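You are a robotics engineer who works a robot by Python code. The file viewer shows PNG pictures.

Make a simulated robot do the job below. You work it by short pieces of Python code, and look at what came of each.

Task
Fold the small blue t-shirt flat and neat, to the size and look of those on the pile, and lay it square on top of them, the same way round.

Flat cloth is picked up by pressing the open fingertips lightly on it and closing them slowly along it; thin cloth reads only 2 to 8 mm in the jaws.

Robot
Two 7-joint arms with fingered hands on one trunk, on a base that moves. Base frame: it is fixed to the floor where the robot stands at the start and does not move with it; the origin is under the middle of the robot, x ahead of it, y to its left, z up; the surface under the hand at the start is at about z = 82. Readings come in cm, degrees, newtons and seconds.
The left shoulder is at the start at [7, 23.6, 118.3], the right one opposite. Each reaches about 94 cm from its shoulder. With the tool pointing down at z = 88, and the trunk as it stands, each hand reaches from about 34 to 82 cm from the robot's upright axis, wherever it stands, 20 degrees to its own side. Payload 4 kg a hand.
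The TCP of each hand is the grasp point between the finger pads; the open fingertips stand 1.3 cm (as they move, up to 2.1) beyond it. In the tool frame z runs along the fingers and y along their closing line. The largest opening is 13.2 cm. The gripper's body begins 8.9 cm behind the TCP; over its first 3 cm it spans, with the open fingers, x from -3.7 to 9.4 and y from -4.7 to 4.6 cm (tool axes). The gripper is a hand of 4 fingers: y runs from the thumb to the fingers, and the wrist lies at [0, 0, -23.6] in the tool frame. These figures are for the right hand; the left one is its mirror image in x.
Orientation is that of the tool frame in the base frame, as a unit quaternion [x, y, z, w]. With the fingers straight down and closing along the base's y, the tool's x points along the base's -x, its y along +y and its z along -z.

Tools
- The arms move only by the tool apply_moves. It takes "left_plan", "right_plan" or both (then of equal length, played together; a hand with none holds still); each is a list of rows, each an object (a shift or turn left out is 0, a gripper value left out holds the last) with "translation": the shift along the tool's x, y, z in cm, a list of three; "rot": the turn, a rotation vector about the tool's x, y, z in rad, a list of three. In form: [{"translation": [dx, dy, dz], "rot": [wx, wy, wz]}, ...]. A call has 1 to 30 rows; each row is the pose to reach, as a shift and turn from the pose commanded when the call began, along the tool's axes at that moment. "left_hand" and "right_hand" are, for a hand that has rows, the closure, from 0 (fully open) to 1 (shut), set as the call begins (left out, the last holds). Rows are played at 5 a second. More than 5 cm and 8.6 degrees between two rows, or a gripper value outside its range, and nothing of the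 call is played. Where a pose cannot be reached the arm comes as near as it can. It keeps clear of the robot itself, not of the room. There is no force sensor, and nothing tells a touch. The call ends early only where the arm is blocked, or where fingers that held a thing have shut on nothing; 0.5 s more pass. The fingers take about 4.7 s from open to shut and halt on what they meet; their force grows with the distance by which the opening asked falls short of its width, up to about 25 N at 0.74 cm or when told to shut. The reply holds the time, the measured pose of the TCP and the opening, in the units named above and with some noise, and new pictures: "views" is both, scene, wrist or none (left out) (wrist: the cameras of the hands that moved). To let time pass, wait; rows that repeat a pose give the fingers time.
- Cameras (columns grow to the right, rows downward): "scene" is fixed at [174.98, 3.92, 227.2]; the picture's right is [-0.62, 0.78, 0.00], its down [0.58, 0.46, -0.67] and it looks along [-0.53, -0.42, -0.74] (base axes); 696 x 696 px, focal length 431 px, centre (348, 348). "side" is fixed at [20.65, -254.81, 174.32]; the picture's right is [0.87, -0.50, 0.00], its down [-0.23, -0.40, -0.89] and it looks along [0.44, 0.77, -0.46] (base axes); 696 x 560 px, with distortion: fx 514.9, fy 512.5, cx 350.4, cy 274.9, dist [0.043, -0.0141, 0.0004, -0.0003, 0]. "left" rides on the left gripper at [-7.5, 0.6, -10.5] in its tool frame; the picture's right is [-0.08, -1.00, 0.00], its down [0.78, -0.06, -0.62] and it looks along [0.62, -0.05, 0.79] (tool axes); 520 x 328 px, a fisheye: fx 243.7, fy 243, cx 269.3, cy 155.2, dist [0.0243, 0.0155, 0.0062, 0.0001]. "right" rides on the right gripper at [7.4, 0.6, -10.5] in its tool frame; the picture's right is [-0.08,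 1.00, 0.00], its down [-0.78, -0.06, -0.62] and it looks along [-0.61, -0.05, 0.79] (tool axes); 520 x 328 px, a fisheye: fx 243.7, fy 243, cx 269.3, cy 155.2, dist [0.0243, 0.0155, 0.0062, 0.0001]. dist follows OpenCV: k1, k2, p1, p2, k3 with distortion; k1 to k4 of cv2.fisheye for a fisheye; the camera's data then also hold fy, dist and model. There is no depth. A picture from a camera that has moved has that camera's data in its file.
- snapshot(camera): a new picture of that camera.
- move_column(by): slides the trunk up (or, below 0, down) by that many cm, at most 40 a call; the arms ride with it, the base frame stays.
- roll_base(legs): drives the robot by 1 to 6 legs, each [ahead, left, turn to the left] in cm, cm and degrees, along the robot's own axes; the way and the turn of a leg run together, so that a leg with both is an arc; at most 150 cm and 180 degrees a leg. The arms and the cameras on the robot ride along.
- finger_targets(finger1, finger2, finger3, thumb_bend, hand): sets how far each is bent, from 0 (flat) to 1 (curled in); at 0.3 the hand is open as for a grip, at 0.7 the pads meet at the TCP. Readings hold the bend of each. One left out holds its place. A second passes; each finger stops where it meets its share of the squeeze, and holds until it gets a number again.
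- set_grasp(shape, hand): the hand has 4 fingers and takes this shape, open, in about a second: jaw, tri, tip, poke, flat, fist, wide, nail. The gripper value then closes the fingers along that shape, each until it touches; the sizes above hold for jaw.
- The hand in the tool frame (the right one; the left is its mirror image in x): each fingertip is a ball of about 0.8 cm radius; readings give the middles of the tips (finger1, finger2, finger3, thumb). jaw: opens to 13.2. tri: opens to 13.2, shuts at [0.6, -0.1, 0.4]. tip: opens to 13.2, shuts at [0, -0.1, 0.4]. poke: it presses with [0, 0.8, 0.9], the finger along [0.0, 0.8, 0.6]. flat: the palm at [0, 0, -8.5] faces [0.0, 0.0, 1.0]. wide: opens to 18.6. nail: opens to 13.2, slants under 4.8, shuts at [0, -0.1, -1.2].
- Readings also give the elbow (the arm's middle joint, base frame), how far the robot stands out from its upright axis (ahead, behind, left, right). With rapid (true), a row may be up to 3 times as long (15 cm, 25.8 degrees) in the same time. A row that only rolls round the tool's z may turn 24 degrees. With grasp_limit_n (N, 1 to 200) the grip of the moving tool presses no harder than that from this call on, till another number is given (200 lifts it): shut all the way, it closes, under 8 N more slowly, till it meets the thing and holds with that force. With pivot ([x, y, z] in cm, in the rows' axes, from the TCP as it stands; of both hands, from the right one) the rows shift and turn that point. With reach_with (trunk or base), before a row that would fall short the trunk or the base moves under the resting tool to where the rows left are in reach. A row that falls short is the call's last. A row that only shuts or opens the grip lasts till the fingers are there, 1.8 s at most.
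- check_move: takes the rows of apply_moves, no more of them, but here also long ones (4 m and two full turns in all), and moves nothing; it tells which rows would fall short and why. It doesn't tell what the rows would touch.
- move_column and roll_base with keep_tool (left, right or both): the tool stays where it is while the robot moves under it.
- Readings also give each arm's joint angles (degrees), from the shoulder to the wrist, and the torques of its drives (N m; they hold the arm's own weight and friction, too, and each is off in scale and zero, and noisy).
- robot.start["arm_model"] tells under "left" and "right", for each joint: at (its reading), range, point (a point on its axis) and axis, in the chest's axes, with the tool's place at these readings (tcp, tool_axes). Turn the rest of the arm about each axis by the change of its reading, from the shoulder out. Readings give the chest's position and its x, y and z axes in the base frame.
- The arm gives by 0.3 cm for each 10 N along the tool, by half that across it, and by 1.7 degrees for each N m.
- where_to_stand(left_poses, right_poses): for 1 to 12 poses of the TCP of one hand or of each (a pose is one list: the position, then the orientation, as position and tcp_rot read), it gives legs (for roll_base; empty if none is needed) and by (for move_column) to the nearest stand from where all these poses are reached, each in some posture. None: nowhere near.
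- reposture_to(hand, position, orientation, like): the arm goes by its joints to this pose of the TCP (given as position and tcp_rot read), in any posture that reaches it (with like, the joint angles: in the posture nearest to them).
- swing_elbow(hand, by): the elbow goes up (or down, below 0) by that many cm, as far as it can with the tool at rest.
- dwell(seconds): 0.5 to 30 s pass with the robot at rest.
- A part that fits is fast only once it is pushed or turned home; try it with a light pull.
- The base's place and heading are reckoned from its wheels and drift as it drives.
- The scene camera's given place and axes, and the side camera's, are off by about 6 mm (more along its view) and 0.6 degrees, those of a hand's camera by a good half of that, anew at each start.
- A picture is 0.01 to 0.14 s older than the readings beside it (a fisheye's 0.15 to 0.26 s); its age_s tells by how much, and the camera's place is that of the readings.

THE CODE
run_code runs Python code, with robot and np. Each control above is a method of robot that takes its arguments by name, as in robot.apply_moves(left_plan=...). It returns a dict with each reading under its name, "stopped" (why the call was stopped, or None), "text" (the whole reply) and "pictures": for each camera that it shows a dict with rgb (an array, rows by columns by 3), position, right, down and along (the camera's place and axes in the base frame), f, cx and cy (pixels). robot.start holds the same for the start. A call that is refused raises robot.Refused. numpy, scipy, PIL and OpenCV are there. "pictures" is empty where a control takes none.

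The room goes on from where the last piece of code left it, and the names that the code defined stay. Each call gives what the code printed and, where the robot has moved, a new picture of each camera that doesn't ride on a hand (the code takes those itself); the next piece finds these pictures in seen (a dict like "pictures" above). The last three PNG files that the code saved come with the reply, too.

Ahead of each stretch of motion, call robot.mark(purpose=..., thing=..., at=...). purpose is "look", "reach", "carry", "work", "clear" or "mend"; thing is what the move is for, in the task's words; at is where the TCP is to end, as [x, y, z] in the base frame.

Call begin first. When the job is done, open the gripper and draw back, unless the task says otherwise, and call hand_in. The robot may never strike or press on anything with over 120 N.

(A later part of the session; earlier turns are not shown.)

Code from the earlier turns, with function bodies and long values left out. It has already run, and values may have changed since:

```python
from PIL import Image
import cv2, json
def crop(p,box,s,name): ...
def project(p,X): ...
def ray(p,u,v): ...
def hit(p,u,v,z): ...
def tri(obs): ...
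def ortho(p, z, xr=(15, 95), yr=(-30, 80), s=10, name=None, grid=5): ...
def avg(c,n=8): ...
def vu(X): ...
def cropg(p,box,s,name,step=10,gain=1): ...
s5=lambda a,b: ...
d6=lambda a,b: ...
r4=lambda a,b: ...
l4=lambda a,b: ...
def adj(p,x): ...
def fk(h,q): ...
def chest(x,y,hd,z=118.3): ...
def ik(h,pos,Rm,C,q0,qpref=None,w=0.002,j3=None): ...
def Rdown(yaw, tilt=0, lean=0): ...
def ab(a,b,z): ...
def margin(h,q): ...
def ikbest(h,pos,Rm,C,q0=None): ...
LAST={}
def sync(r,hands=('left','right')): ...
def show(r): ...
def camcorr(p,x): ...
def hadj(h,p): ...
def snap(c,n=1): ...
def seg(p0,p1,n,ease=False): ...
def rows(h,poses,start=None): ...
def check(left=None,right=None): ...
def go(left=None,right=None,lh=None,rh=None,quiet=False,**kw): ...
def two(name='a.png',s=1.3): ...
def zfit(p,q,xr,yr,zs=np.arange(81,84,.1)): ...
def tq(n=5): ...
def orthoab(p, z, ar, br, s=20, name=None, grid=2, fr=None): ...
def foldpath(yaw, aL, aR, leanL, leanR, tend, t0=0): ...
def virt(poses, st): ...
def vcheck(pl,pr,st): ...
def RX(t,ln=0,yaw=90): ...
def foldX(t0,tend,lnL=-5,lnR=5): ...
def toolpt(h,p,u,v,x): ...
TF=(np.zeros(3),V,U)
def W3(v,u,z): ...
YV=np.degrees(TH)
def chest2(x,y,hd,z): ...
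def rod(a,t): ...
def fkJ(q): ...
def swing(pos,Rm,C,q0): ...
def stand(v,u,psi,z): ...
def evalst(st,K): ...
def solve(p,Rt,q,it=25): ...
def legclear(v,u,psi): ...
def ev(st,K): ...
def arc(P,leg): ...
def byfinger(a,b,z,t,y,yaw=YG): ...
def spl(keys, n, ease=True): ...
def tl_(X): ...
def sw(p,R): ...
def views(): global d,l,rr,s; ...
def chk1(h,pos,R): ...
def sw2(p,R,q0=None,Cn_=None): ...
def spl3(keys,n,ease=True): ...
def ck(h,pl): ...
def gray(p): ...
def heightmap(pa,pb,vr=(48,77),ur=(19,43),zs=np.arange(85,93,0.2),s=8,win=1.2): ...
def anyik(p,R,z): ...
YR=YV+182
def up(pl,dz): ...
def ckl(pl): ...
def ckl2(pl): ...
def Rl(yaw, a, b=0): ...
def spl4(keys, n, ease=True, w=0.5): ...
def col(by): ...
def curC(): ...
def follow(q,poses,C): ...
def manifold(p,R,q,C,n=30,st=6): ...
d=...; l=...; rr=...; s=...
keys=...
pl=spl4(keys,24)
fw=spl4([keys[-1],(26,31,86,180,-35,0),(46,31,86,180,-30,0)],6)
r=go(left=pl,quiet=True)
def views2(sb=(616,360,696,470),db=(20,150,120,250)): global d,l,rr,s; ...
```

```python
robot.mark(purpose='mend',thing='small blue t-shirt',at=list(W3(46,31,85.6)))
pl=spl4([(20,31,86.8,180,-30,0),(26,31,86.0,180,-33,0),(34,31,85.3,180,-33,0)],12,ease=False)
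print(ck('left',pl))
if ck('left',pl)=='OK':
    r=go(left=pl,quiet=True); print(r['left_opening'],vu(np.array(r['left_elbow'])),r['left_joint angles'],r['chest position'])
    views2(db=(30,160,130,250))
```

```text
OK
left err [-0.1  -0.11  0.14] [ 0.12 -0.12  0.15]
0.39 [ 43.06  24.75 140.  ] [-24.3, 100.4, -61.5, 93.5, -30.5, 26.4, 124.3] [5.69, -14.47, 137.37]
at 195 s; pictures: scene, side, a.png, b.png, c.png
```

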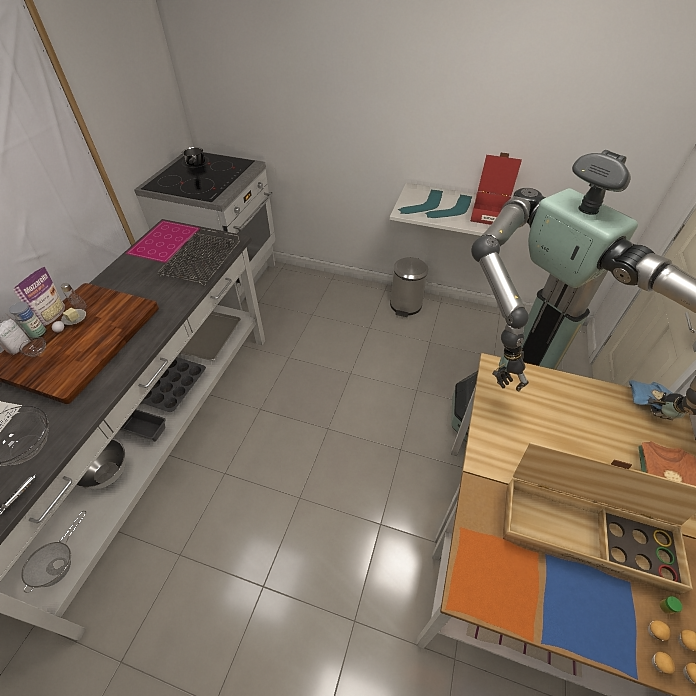

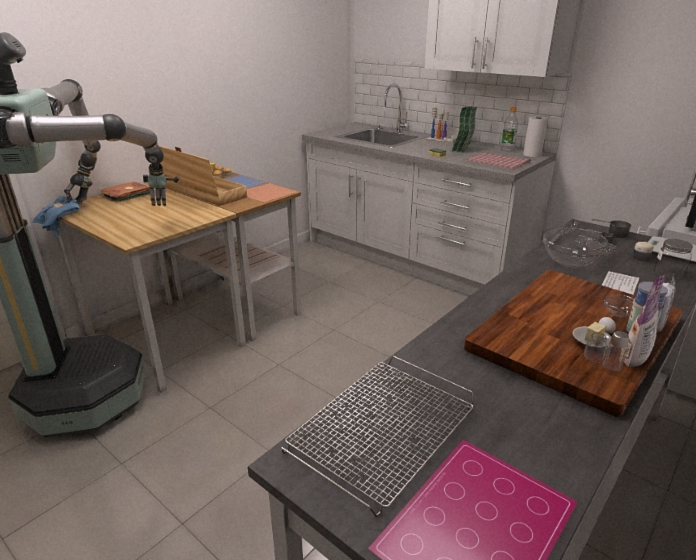

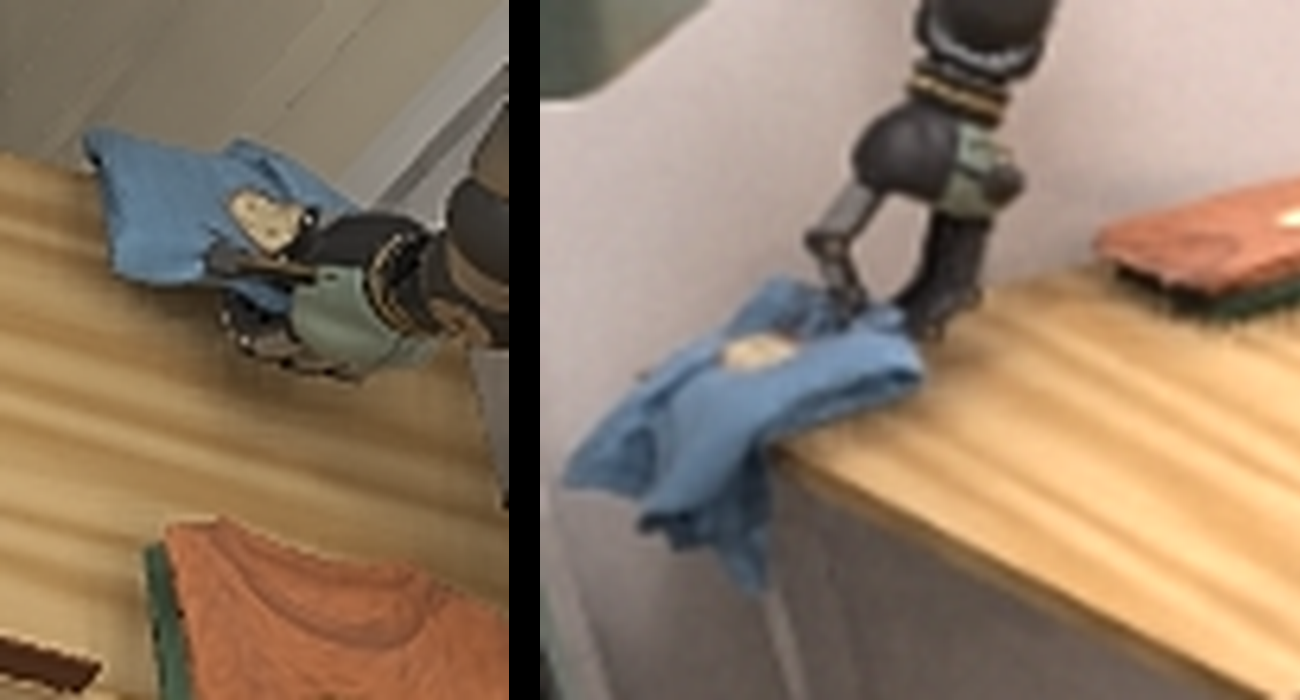

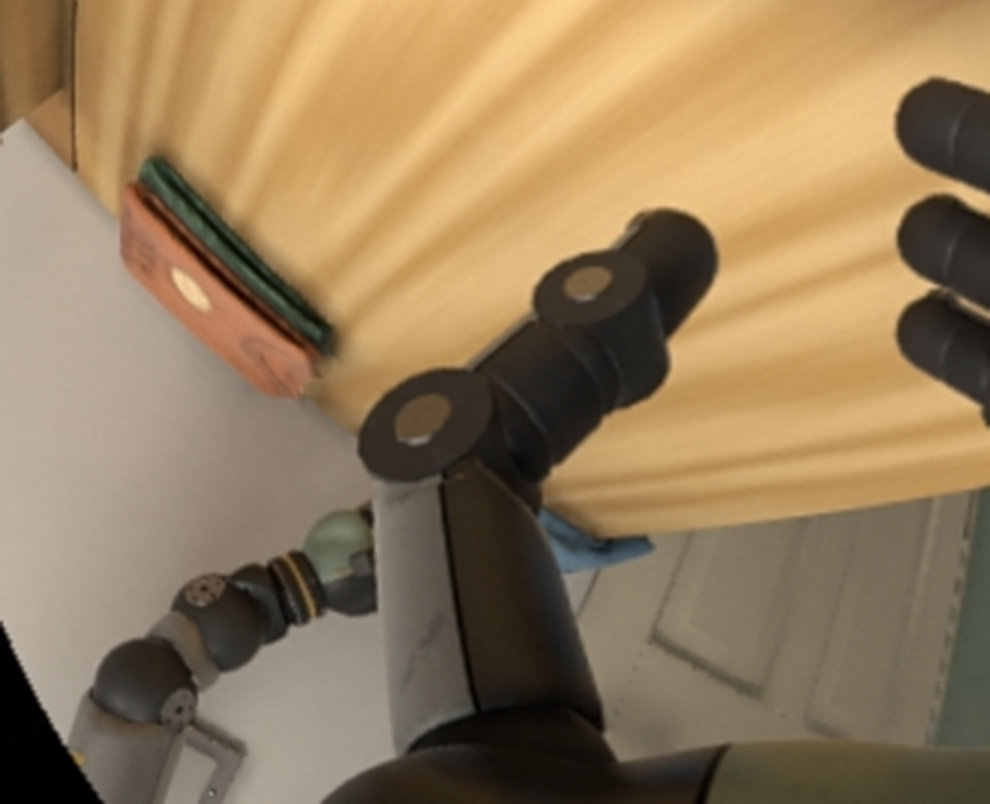

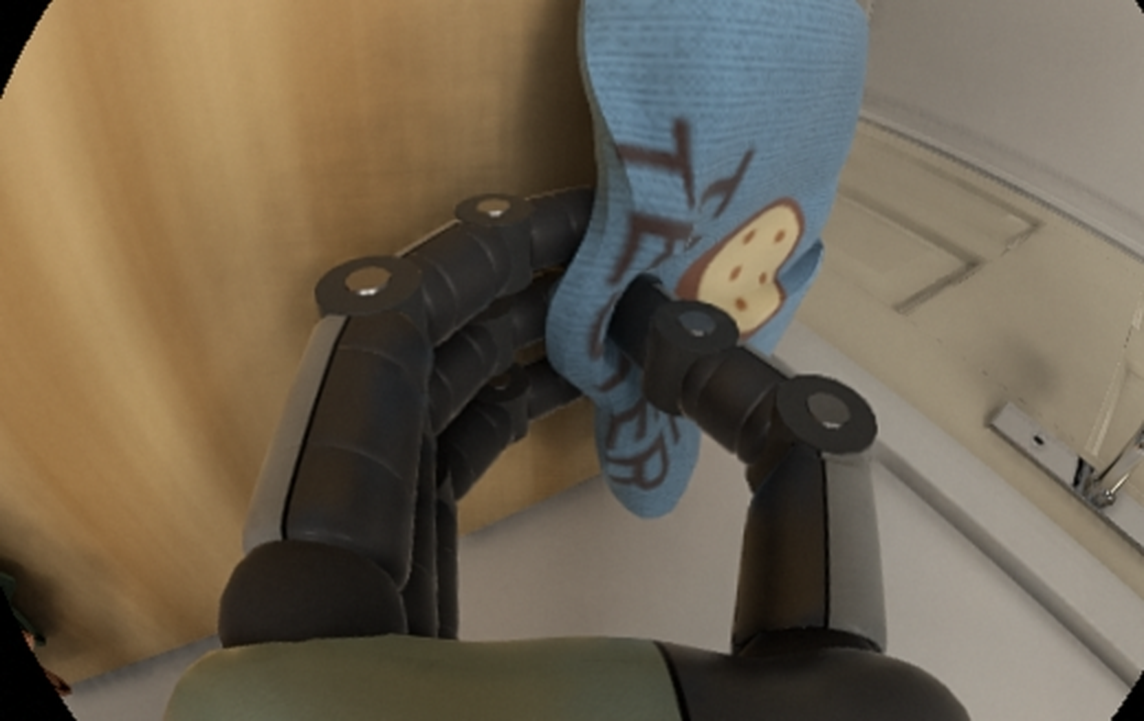

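```python
pl=spl4([(34,31,85.3,180,-33,0),(41,31,85.8,180,-28,0),(45,31,87,180,-20,0),(48,31,88,180,-14,0)],12,ease=False)
print(ck('left',pl))
if ck('left',pl)=='OK':
    r=go(left=pl,quiet=True); print(r['left_opening'],vu(np.array(r['left_elbow'])),r['left_joint angles'],r['chest position'])
    views2(db=(45,165,135,240))
```

```text
OK
left err [-0.11 -0.1   0.17] [-0.03  0.01  0.07]
0.37 [ 43.25  23.49 144.9 ] [-17.3, 108.7, -64.4, 93.0, -18.2, 24.0, 129.9] [5.71, -14.48, 137.15]
at 198 s; pictures: scene, side, a.png, b.png, c.png
```

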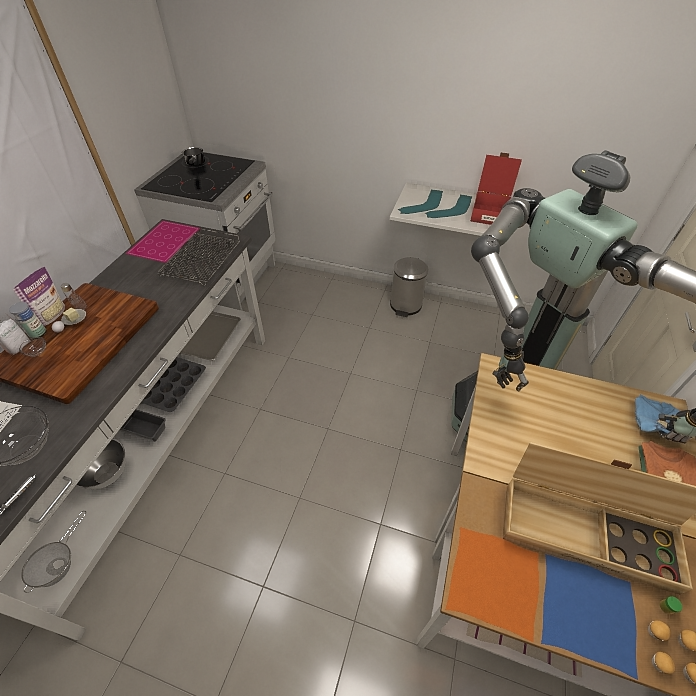

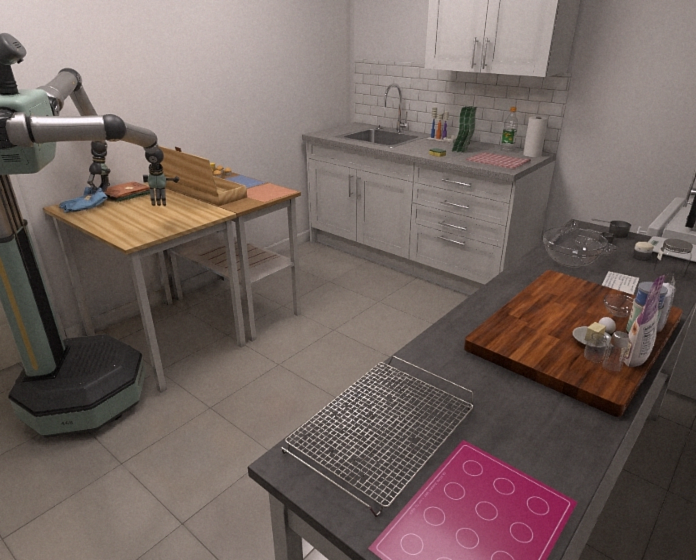

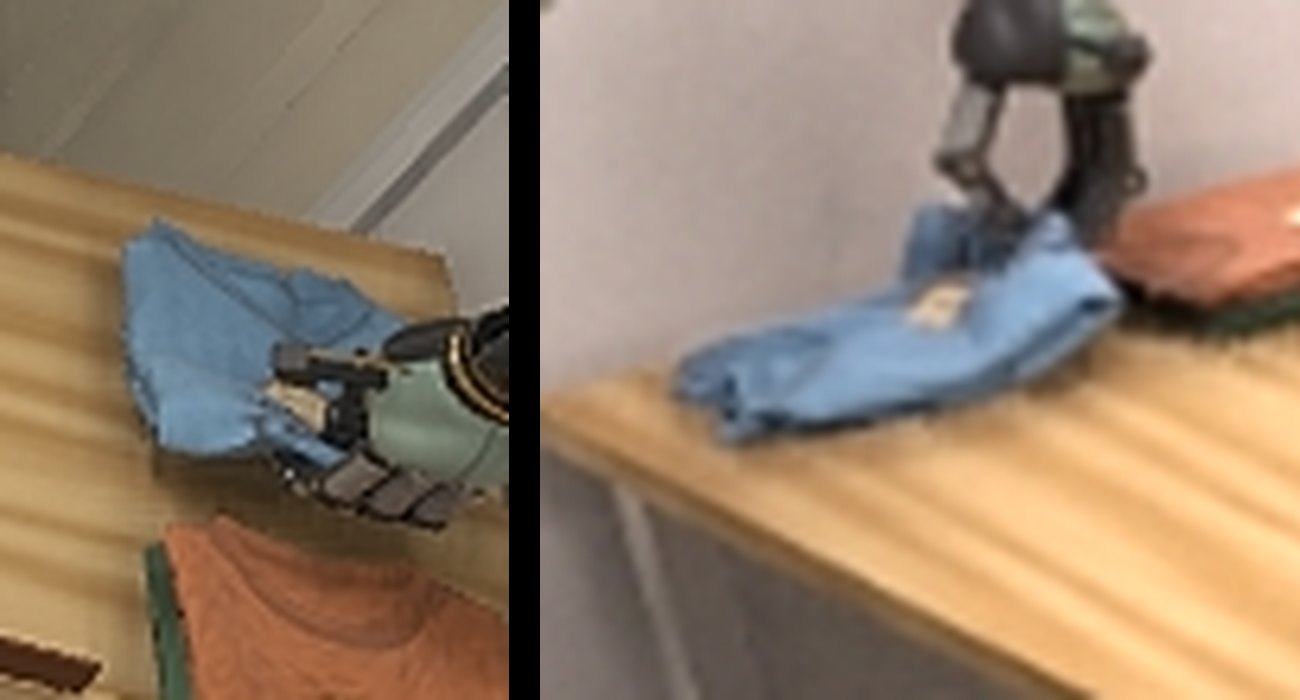

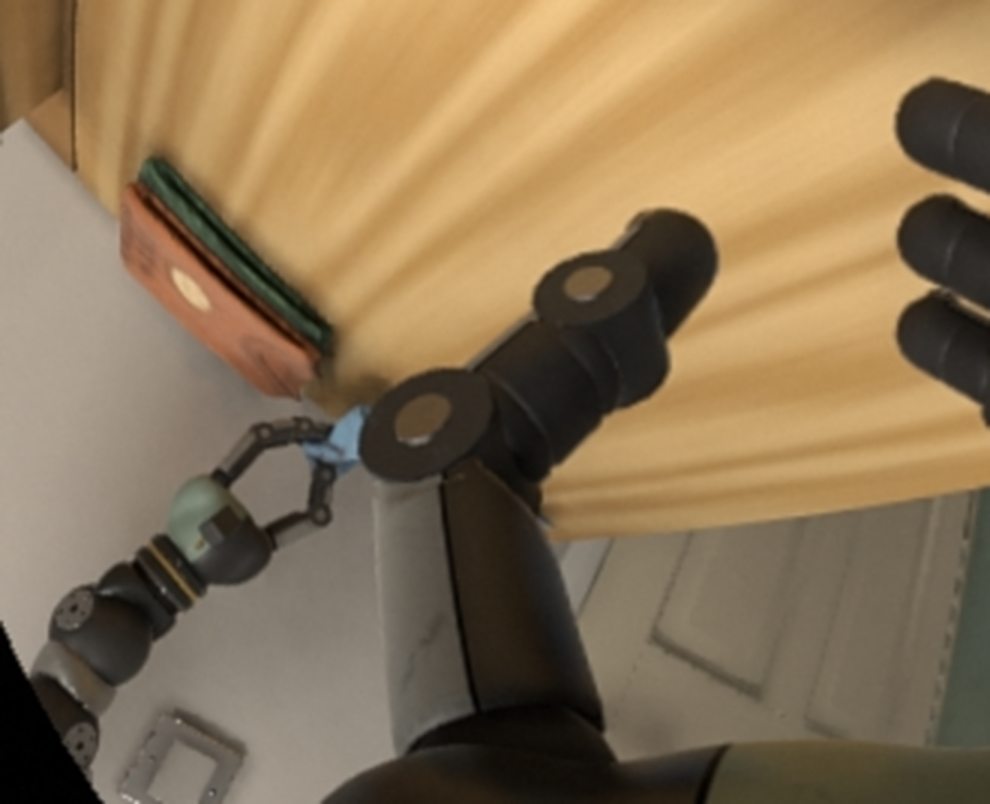

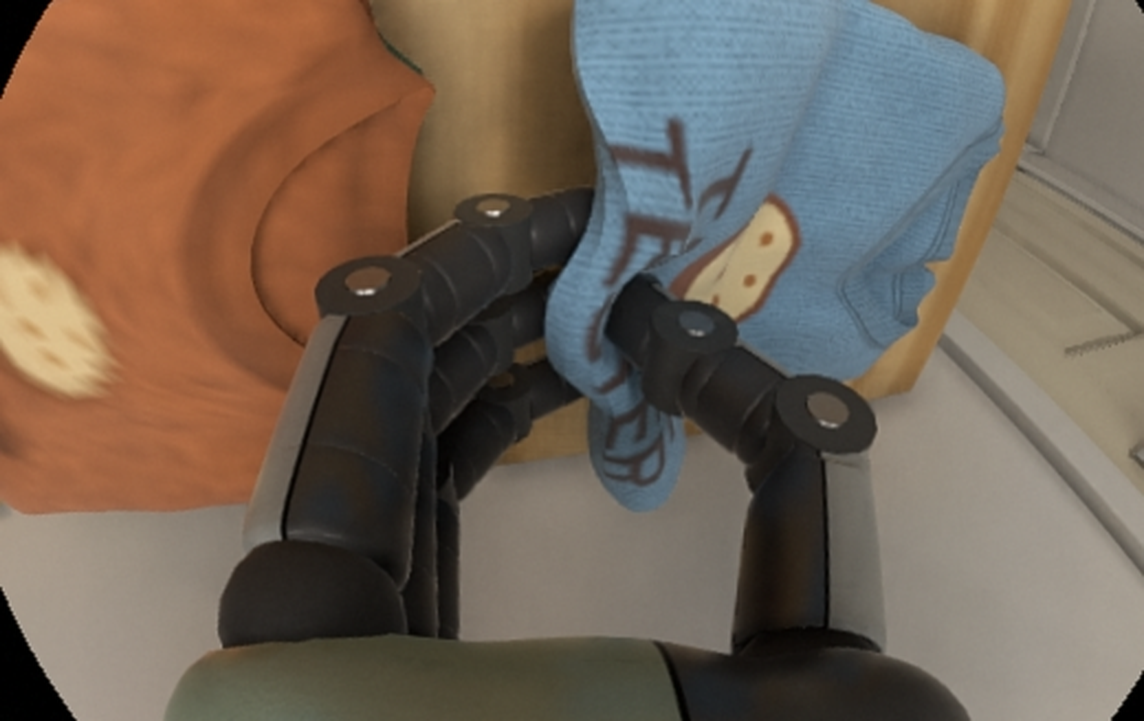

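```python
s=snap('scene',10); d=snap('side',12); l=snap('left',4)
im1=orthoab(s,84,(22,56),(16,46),24,fr=TF); im2=orthoab(l,84,(22,56),(16,46),24,fr=TF)
Image.fromarray(np.hstack([im1,im2])).save('a.png')
cropg(d,(55,180,115,220),18,'b.png',step=5,gain=1.4)
cropg(l,(300,0,480,200),5,'c.png',gain=1.2)
```

```text
at 198 s; pictures: a.png, b.png, c.png
```

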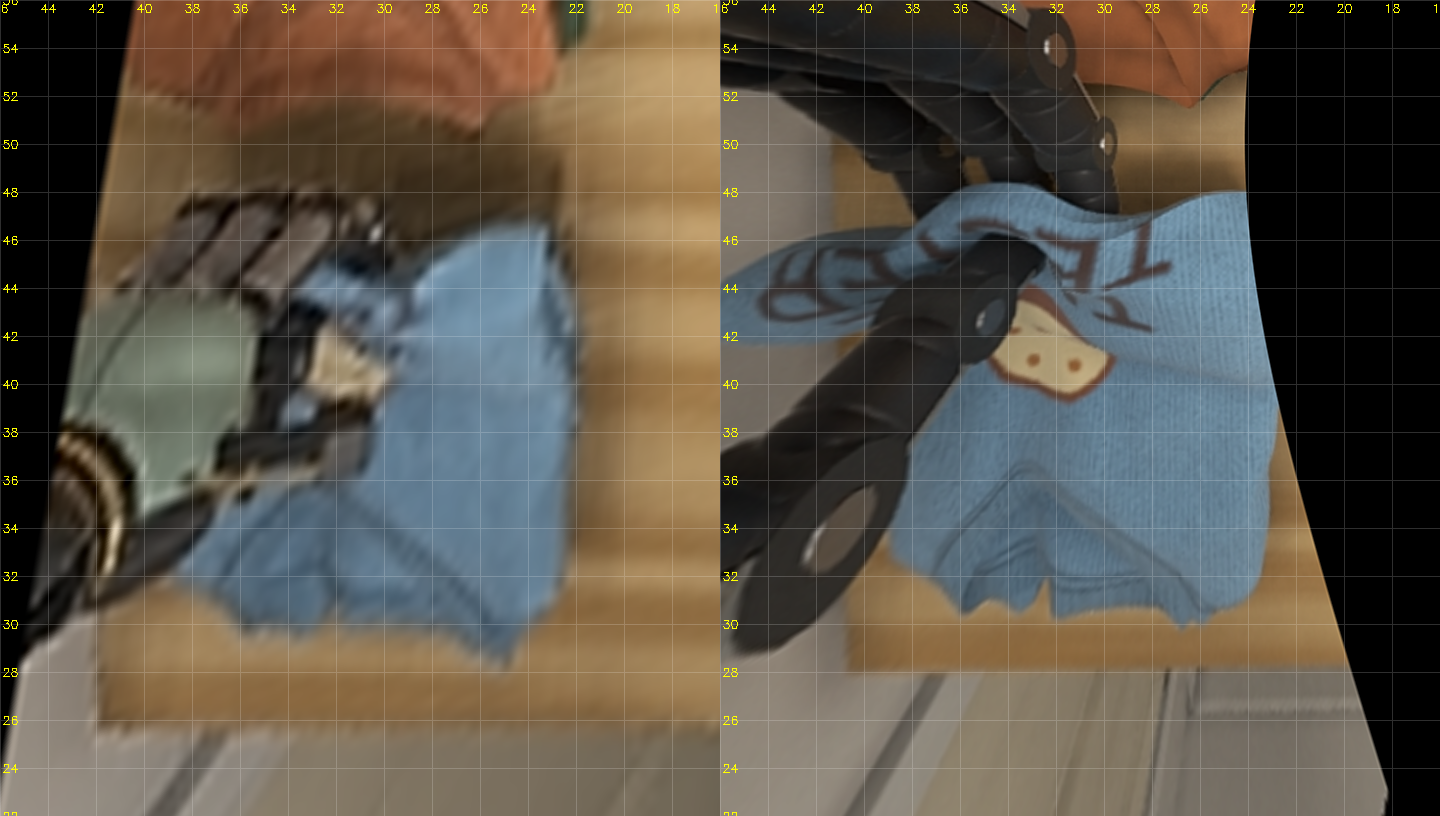

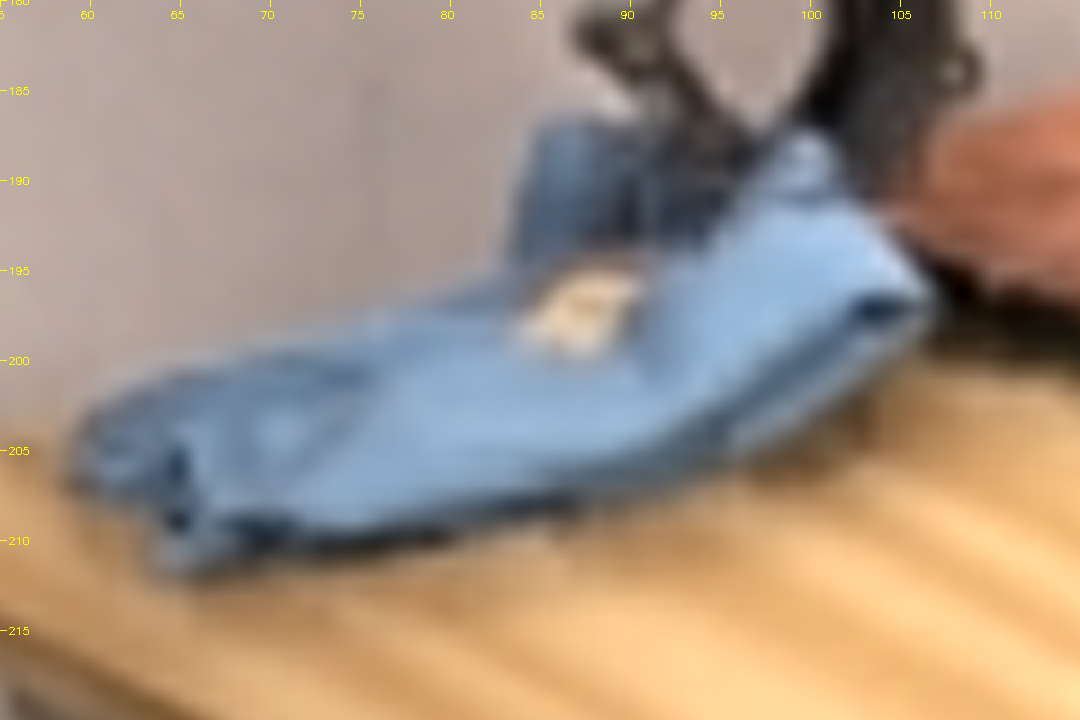

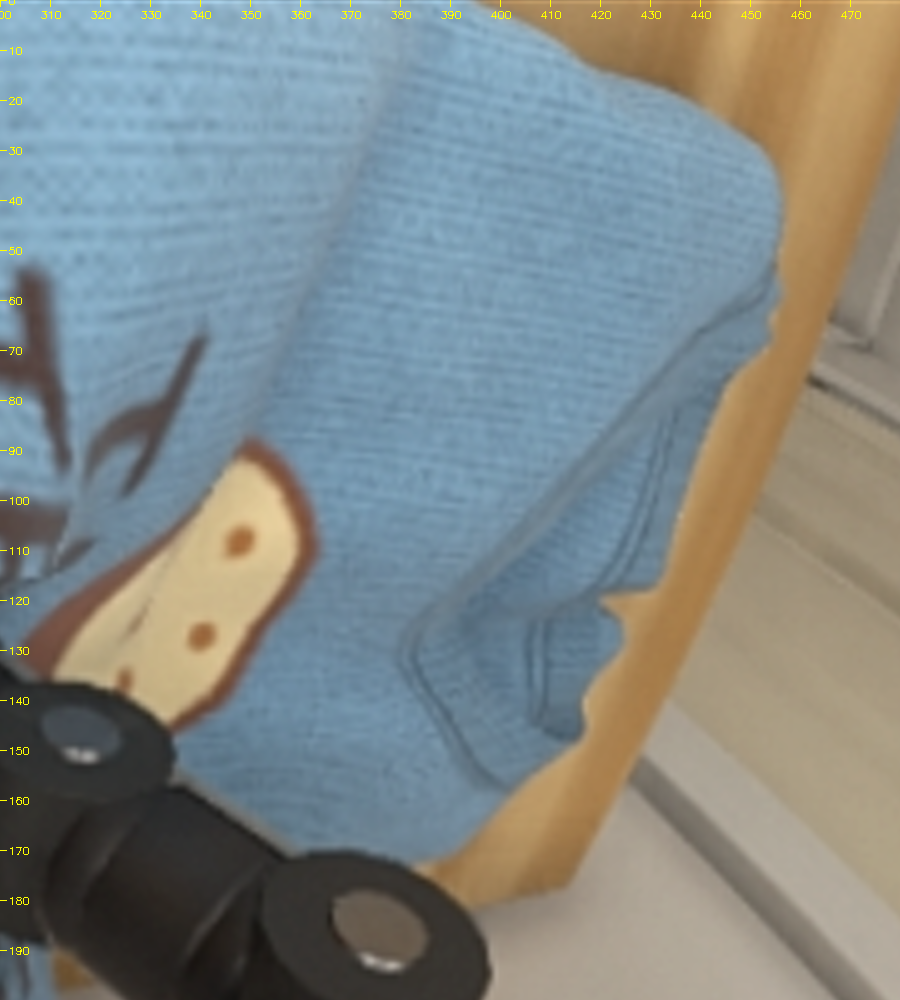

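```python
def spx(v,u,z=84): return project(s,W3(v,u,z))
for nm,o in dict(vneck=[(s,*spx(36.2,32.6)),(l,381,131),(d,76,200.5)],cookie_near=[(s,*spx(39,31)),(l,363,108),(d,86,199.8)],neckL=[(s,*spx(29.8,35.7)),(l,416,147),(d,59,207)],hemR=[(s,*spx(28.3,24.7)),(d,63.5,212)],shR=[(s,*spx(31,22.9)),(l,455,35),(d,72,209.5)]).items():
    X,e=tri(o); print(nm,vu(X),e)
im=np.clip(d['rgb']*1.4,0,255).astype(np.uint8); S=18; box=(55,180,115,220)
M=np.array([[S,0,-box[0]*S],[0,S,-box[1]*S]],float); im=cv2.warpAffine(im,M,(60*S,40*S),flags=cv2.INTER_CUBIC)
for z,cc in ((82.2,(255,0,0)),(84.2,(255,255,0)),(86.2,(0,255,0))):
    P_=[project(d,W3(v,u,z)) for v,u in [(29.5,22.5),(48,22.5),(48,39.5),(29.5,39.5),(29.5,22.5)]]
    P_=((np.array(P_)-box[:2])*S).astype(np.int32); cv2.polylines(im,[P_],False,cc,1)
Image.fromarray(im).save('b.png')
```

```text
vneck [36.95 32.67 84.79] [array([1.6, 0.4]), array([ 4.6, -3. ]), array([0.5, 0.4])]
cookie_near [40.5 30.2 85.3] [array([0.1, 0.7]), array([ 0.2, -3.7]), array([-0.7, -0.4])]
neckL [29.03 36.43 82.88] [array([0.2, 0.6]), array([ 0.3, -2.3]), array([-0.5, -0.4])]
hemR [27.04 25.46 82.94] [array([ 0.4, -0.4]), array([0.4, 0.3])]
shR [30.53 23.59 83.6 ] [array([1.2, 0.1]), array([ 2.8, -2.1]), array([0.3, 0.6])]
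at 198 s; pictures: b.png
```

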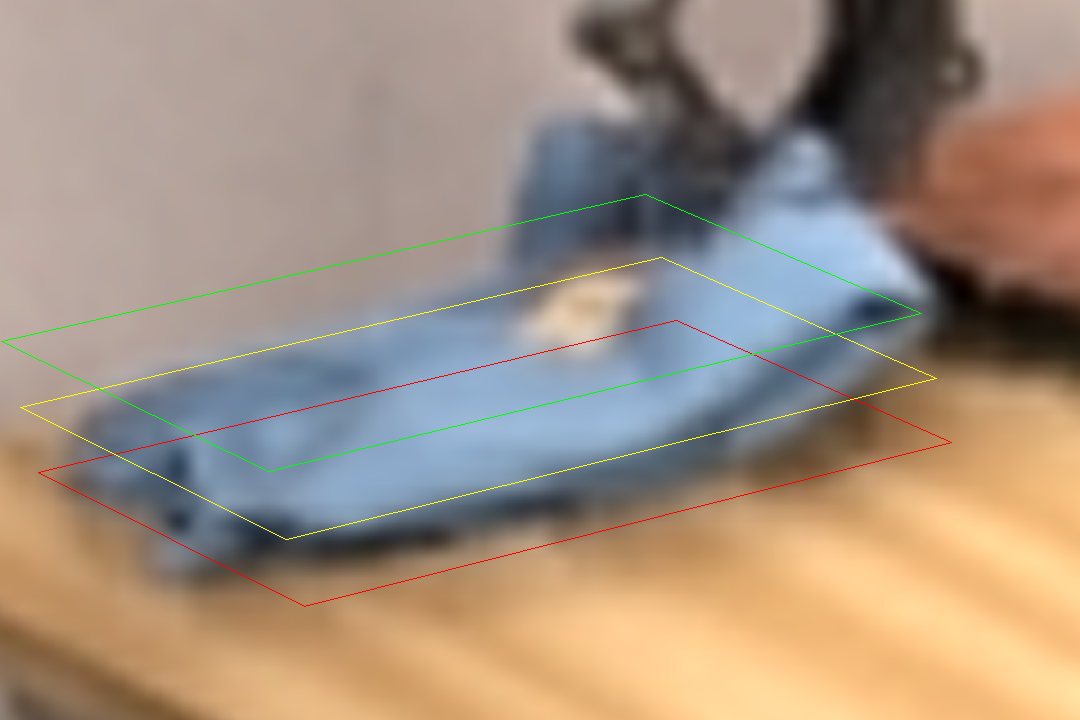

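```python
keys=[(48,31,88,180,-14,0),(49.8,31,90.6,180,-12,0),(54,31.2,91.5,181,-8,0),(61,31.4,91,182,-3,0),(67,31.6,89.9,182,1,0),(70.6,31.7,89,182,3,0)]
pl=spl4(keys,20)
print(ck('left',pl))
print(ckl(pl+[(W3(71.5,31.7,88.7),Rl(YR,3)),(W3(73.8,31.7,88.7),Rl(YR,7)),(W3(73.8,31.7,93),Rl(YR,9)),(W3(66,31,99),Rl(YV+160,9))]))
C=curC(); qc=np.array(LAST['left_joint angles'])
q=follow(qc,pl,C); print(np.round(q))
```

```text
OK
OK
[-60. 100.  -1.  58. -31.  31. 122.]
at 198 s; pictures: scene, side
```

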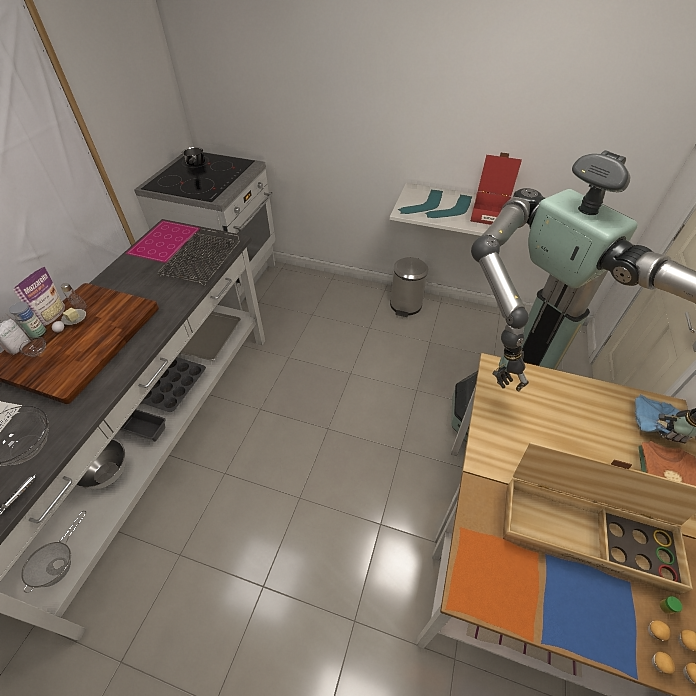

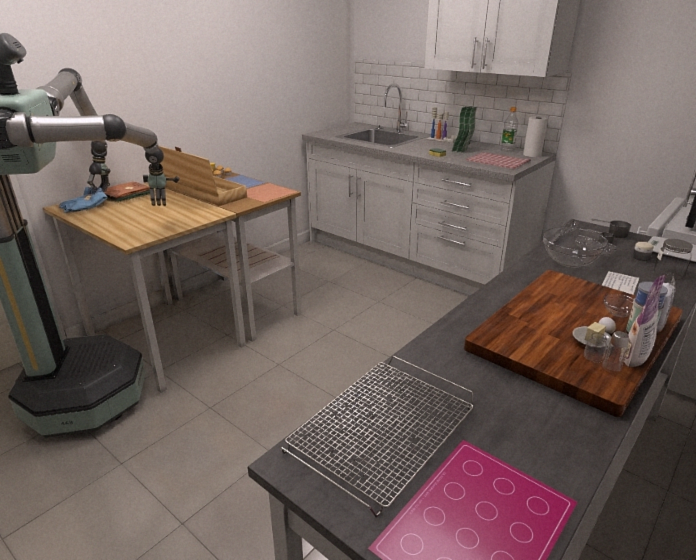

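```python
robot.mark(purpose='carry',thing='small blue t-shirt',at=list(W3(71,31.7,88.8)))
pl=spl4([(48,31,88,180,-14,0),(49.8,31,90.5,180,-12,0),(54,31.2,91.3,181,-8,0),(61,31.4,90.6,182,-3,0)],12,ease=False)
r=go(left=pl,quiet=True); print(r['left_opening'],vu(np.array(r['left_elbow'])),r['left_joint angles'],r['chest position'])
views2(sb=(616,390,696,490),db=(70,160,160,230))
```

```text
left err [-0.1   0.01  0.13] [0.02 0.2  0.15]
0.37 [ 43.62  23.35 144.21] [-17.8, 107.2, -53.2, 80.3, -22.0, 27.3, 130.4] [5.74, -14.45, 137.28]
at 201 s; pictures: scene, side, a.png, b.png, c.png
```

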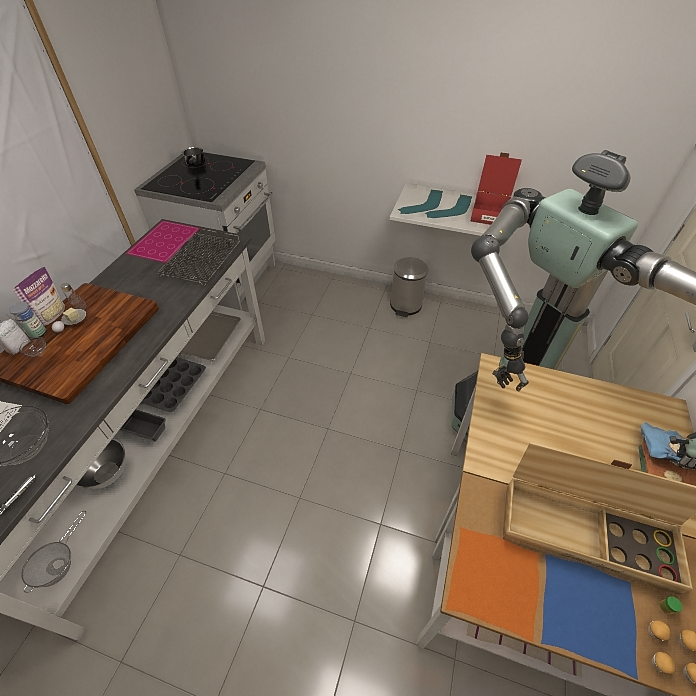

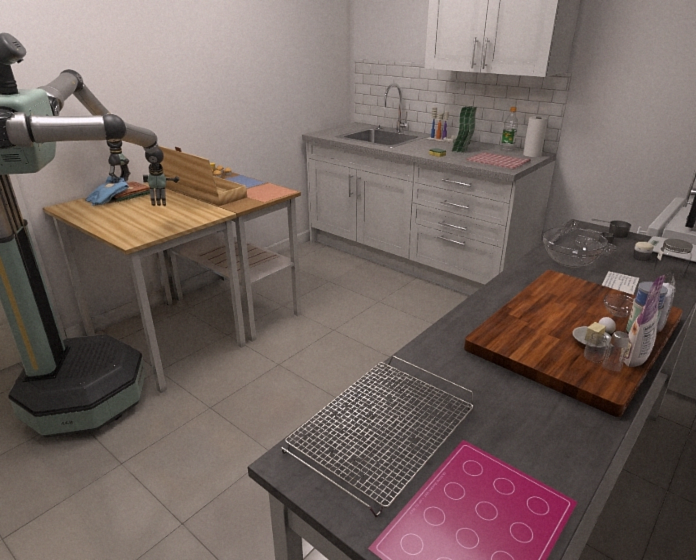

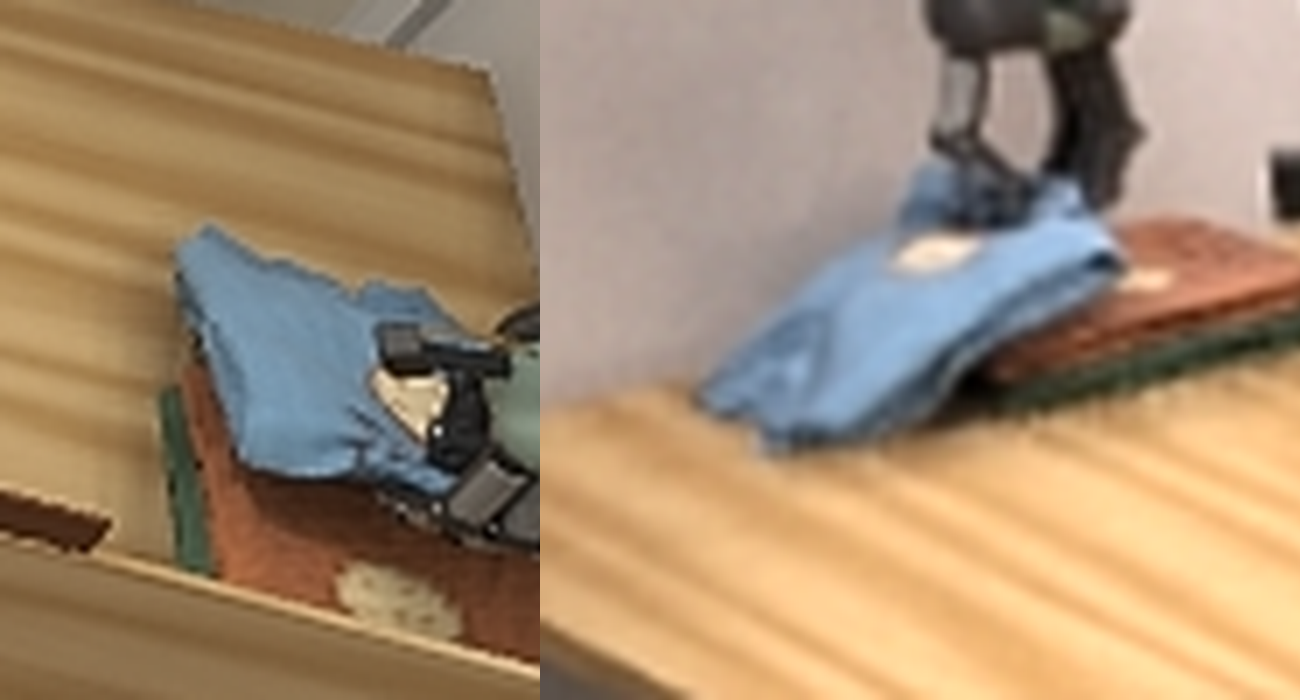

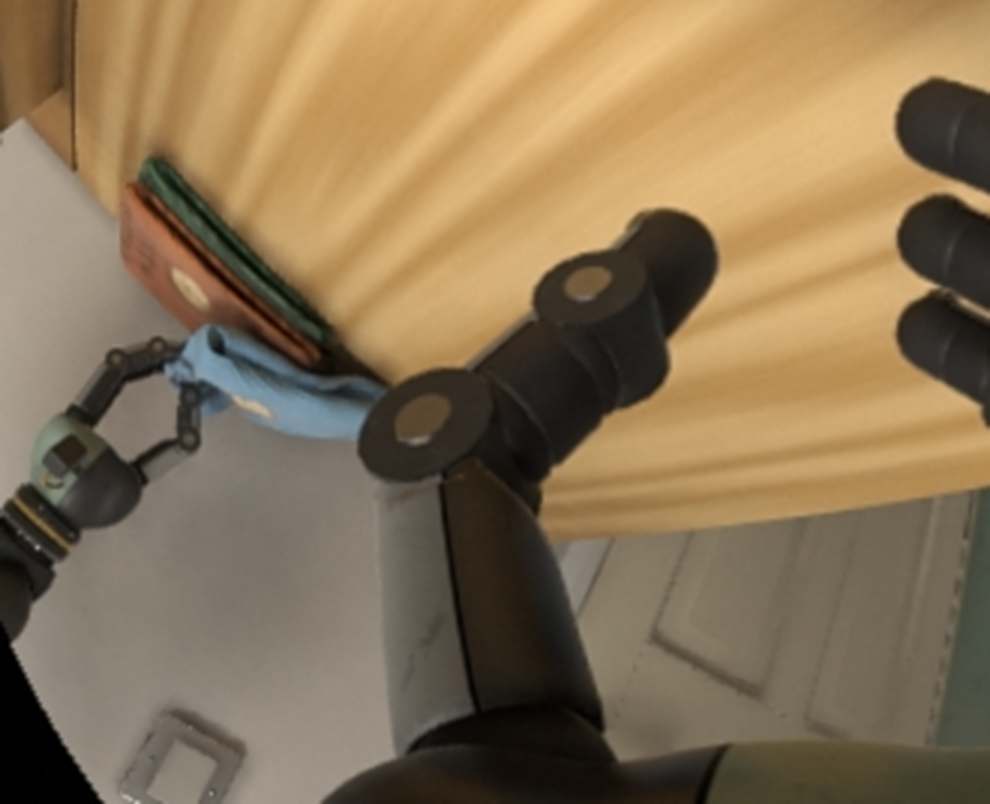

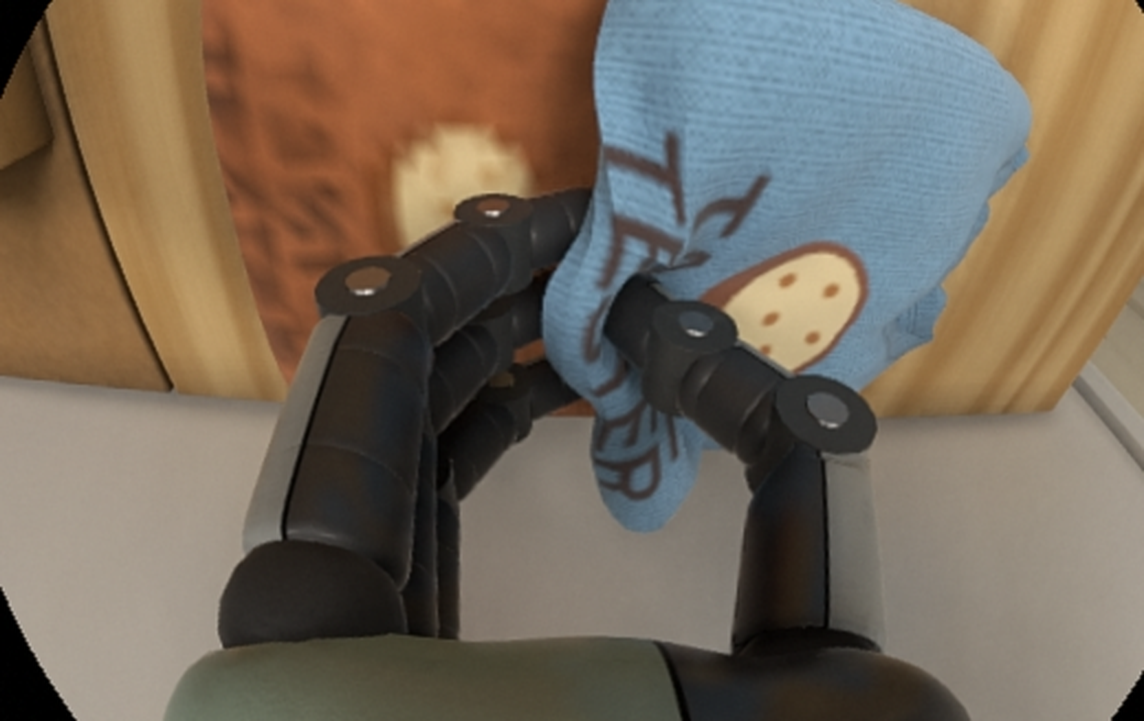

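```python
pl=spl4([(61,31.4,90.6,182,-3,0),(66,31.6,89.7,182,1,0),(70,31.7,88.9,182,3,0)],9,ease=False)
print(ck('left',pl))
if ck('left',pl)=='OK':
    r=go(left=pl,quiet=True); print(r['left_opening'],vu(np.array(r['left_elbow'])),r['left_joint angles'],r['chest position'])
    s=snap('scene',8); d=snap('side',10); l=snap('left',3); rr=snap('right',3)
    im1=orthoab(s,88,(44,78),(16,46),24,fr=TF); im2=orthoab(l,88,(44,78),(16,46),24,fr=TF)
    Image.fromarray(np.hstack([im1,im2])).save('a.png')
    cropg(d,(92,165,155,205),17,'b.png',step=5,gain=1.4); crop(rr,(20,90,140,210),8,'c.png')
```

```text
OK
left err [-0.04  0.01  0.14] [-0.18  0.18  0.15]
0.37 [ 44.74  23.2  137.1 ] [-51.9, 97.0, -4.3, 59.1, -36.1, 28.2, 117.5] [5.72, -14.47, 137.1]
at 204 s; pictures: scene, side, a.png, b.png, c.png
```

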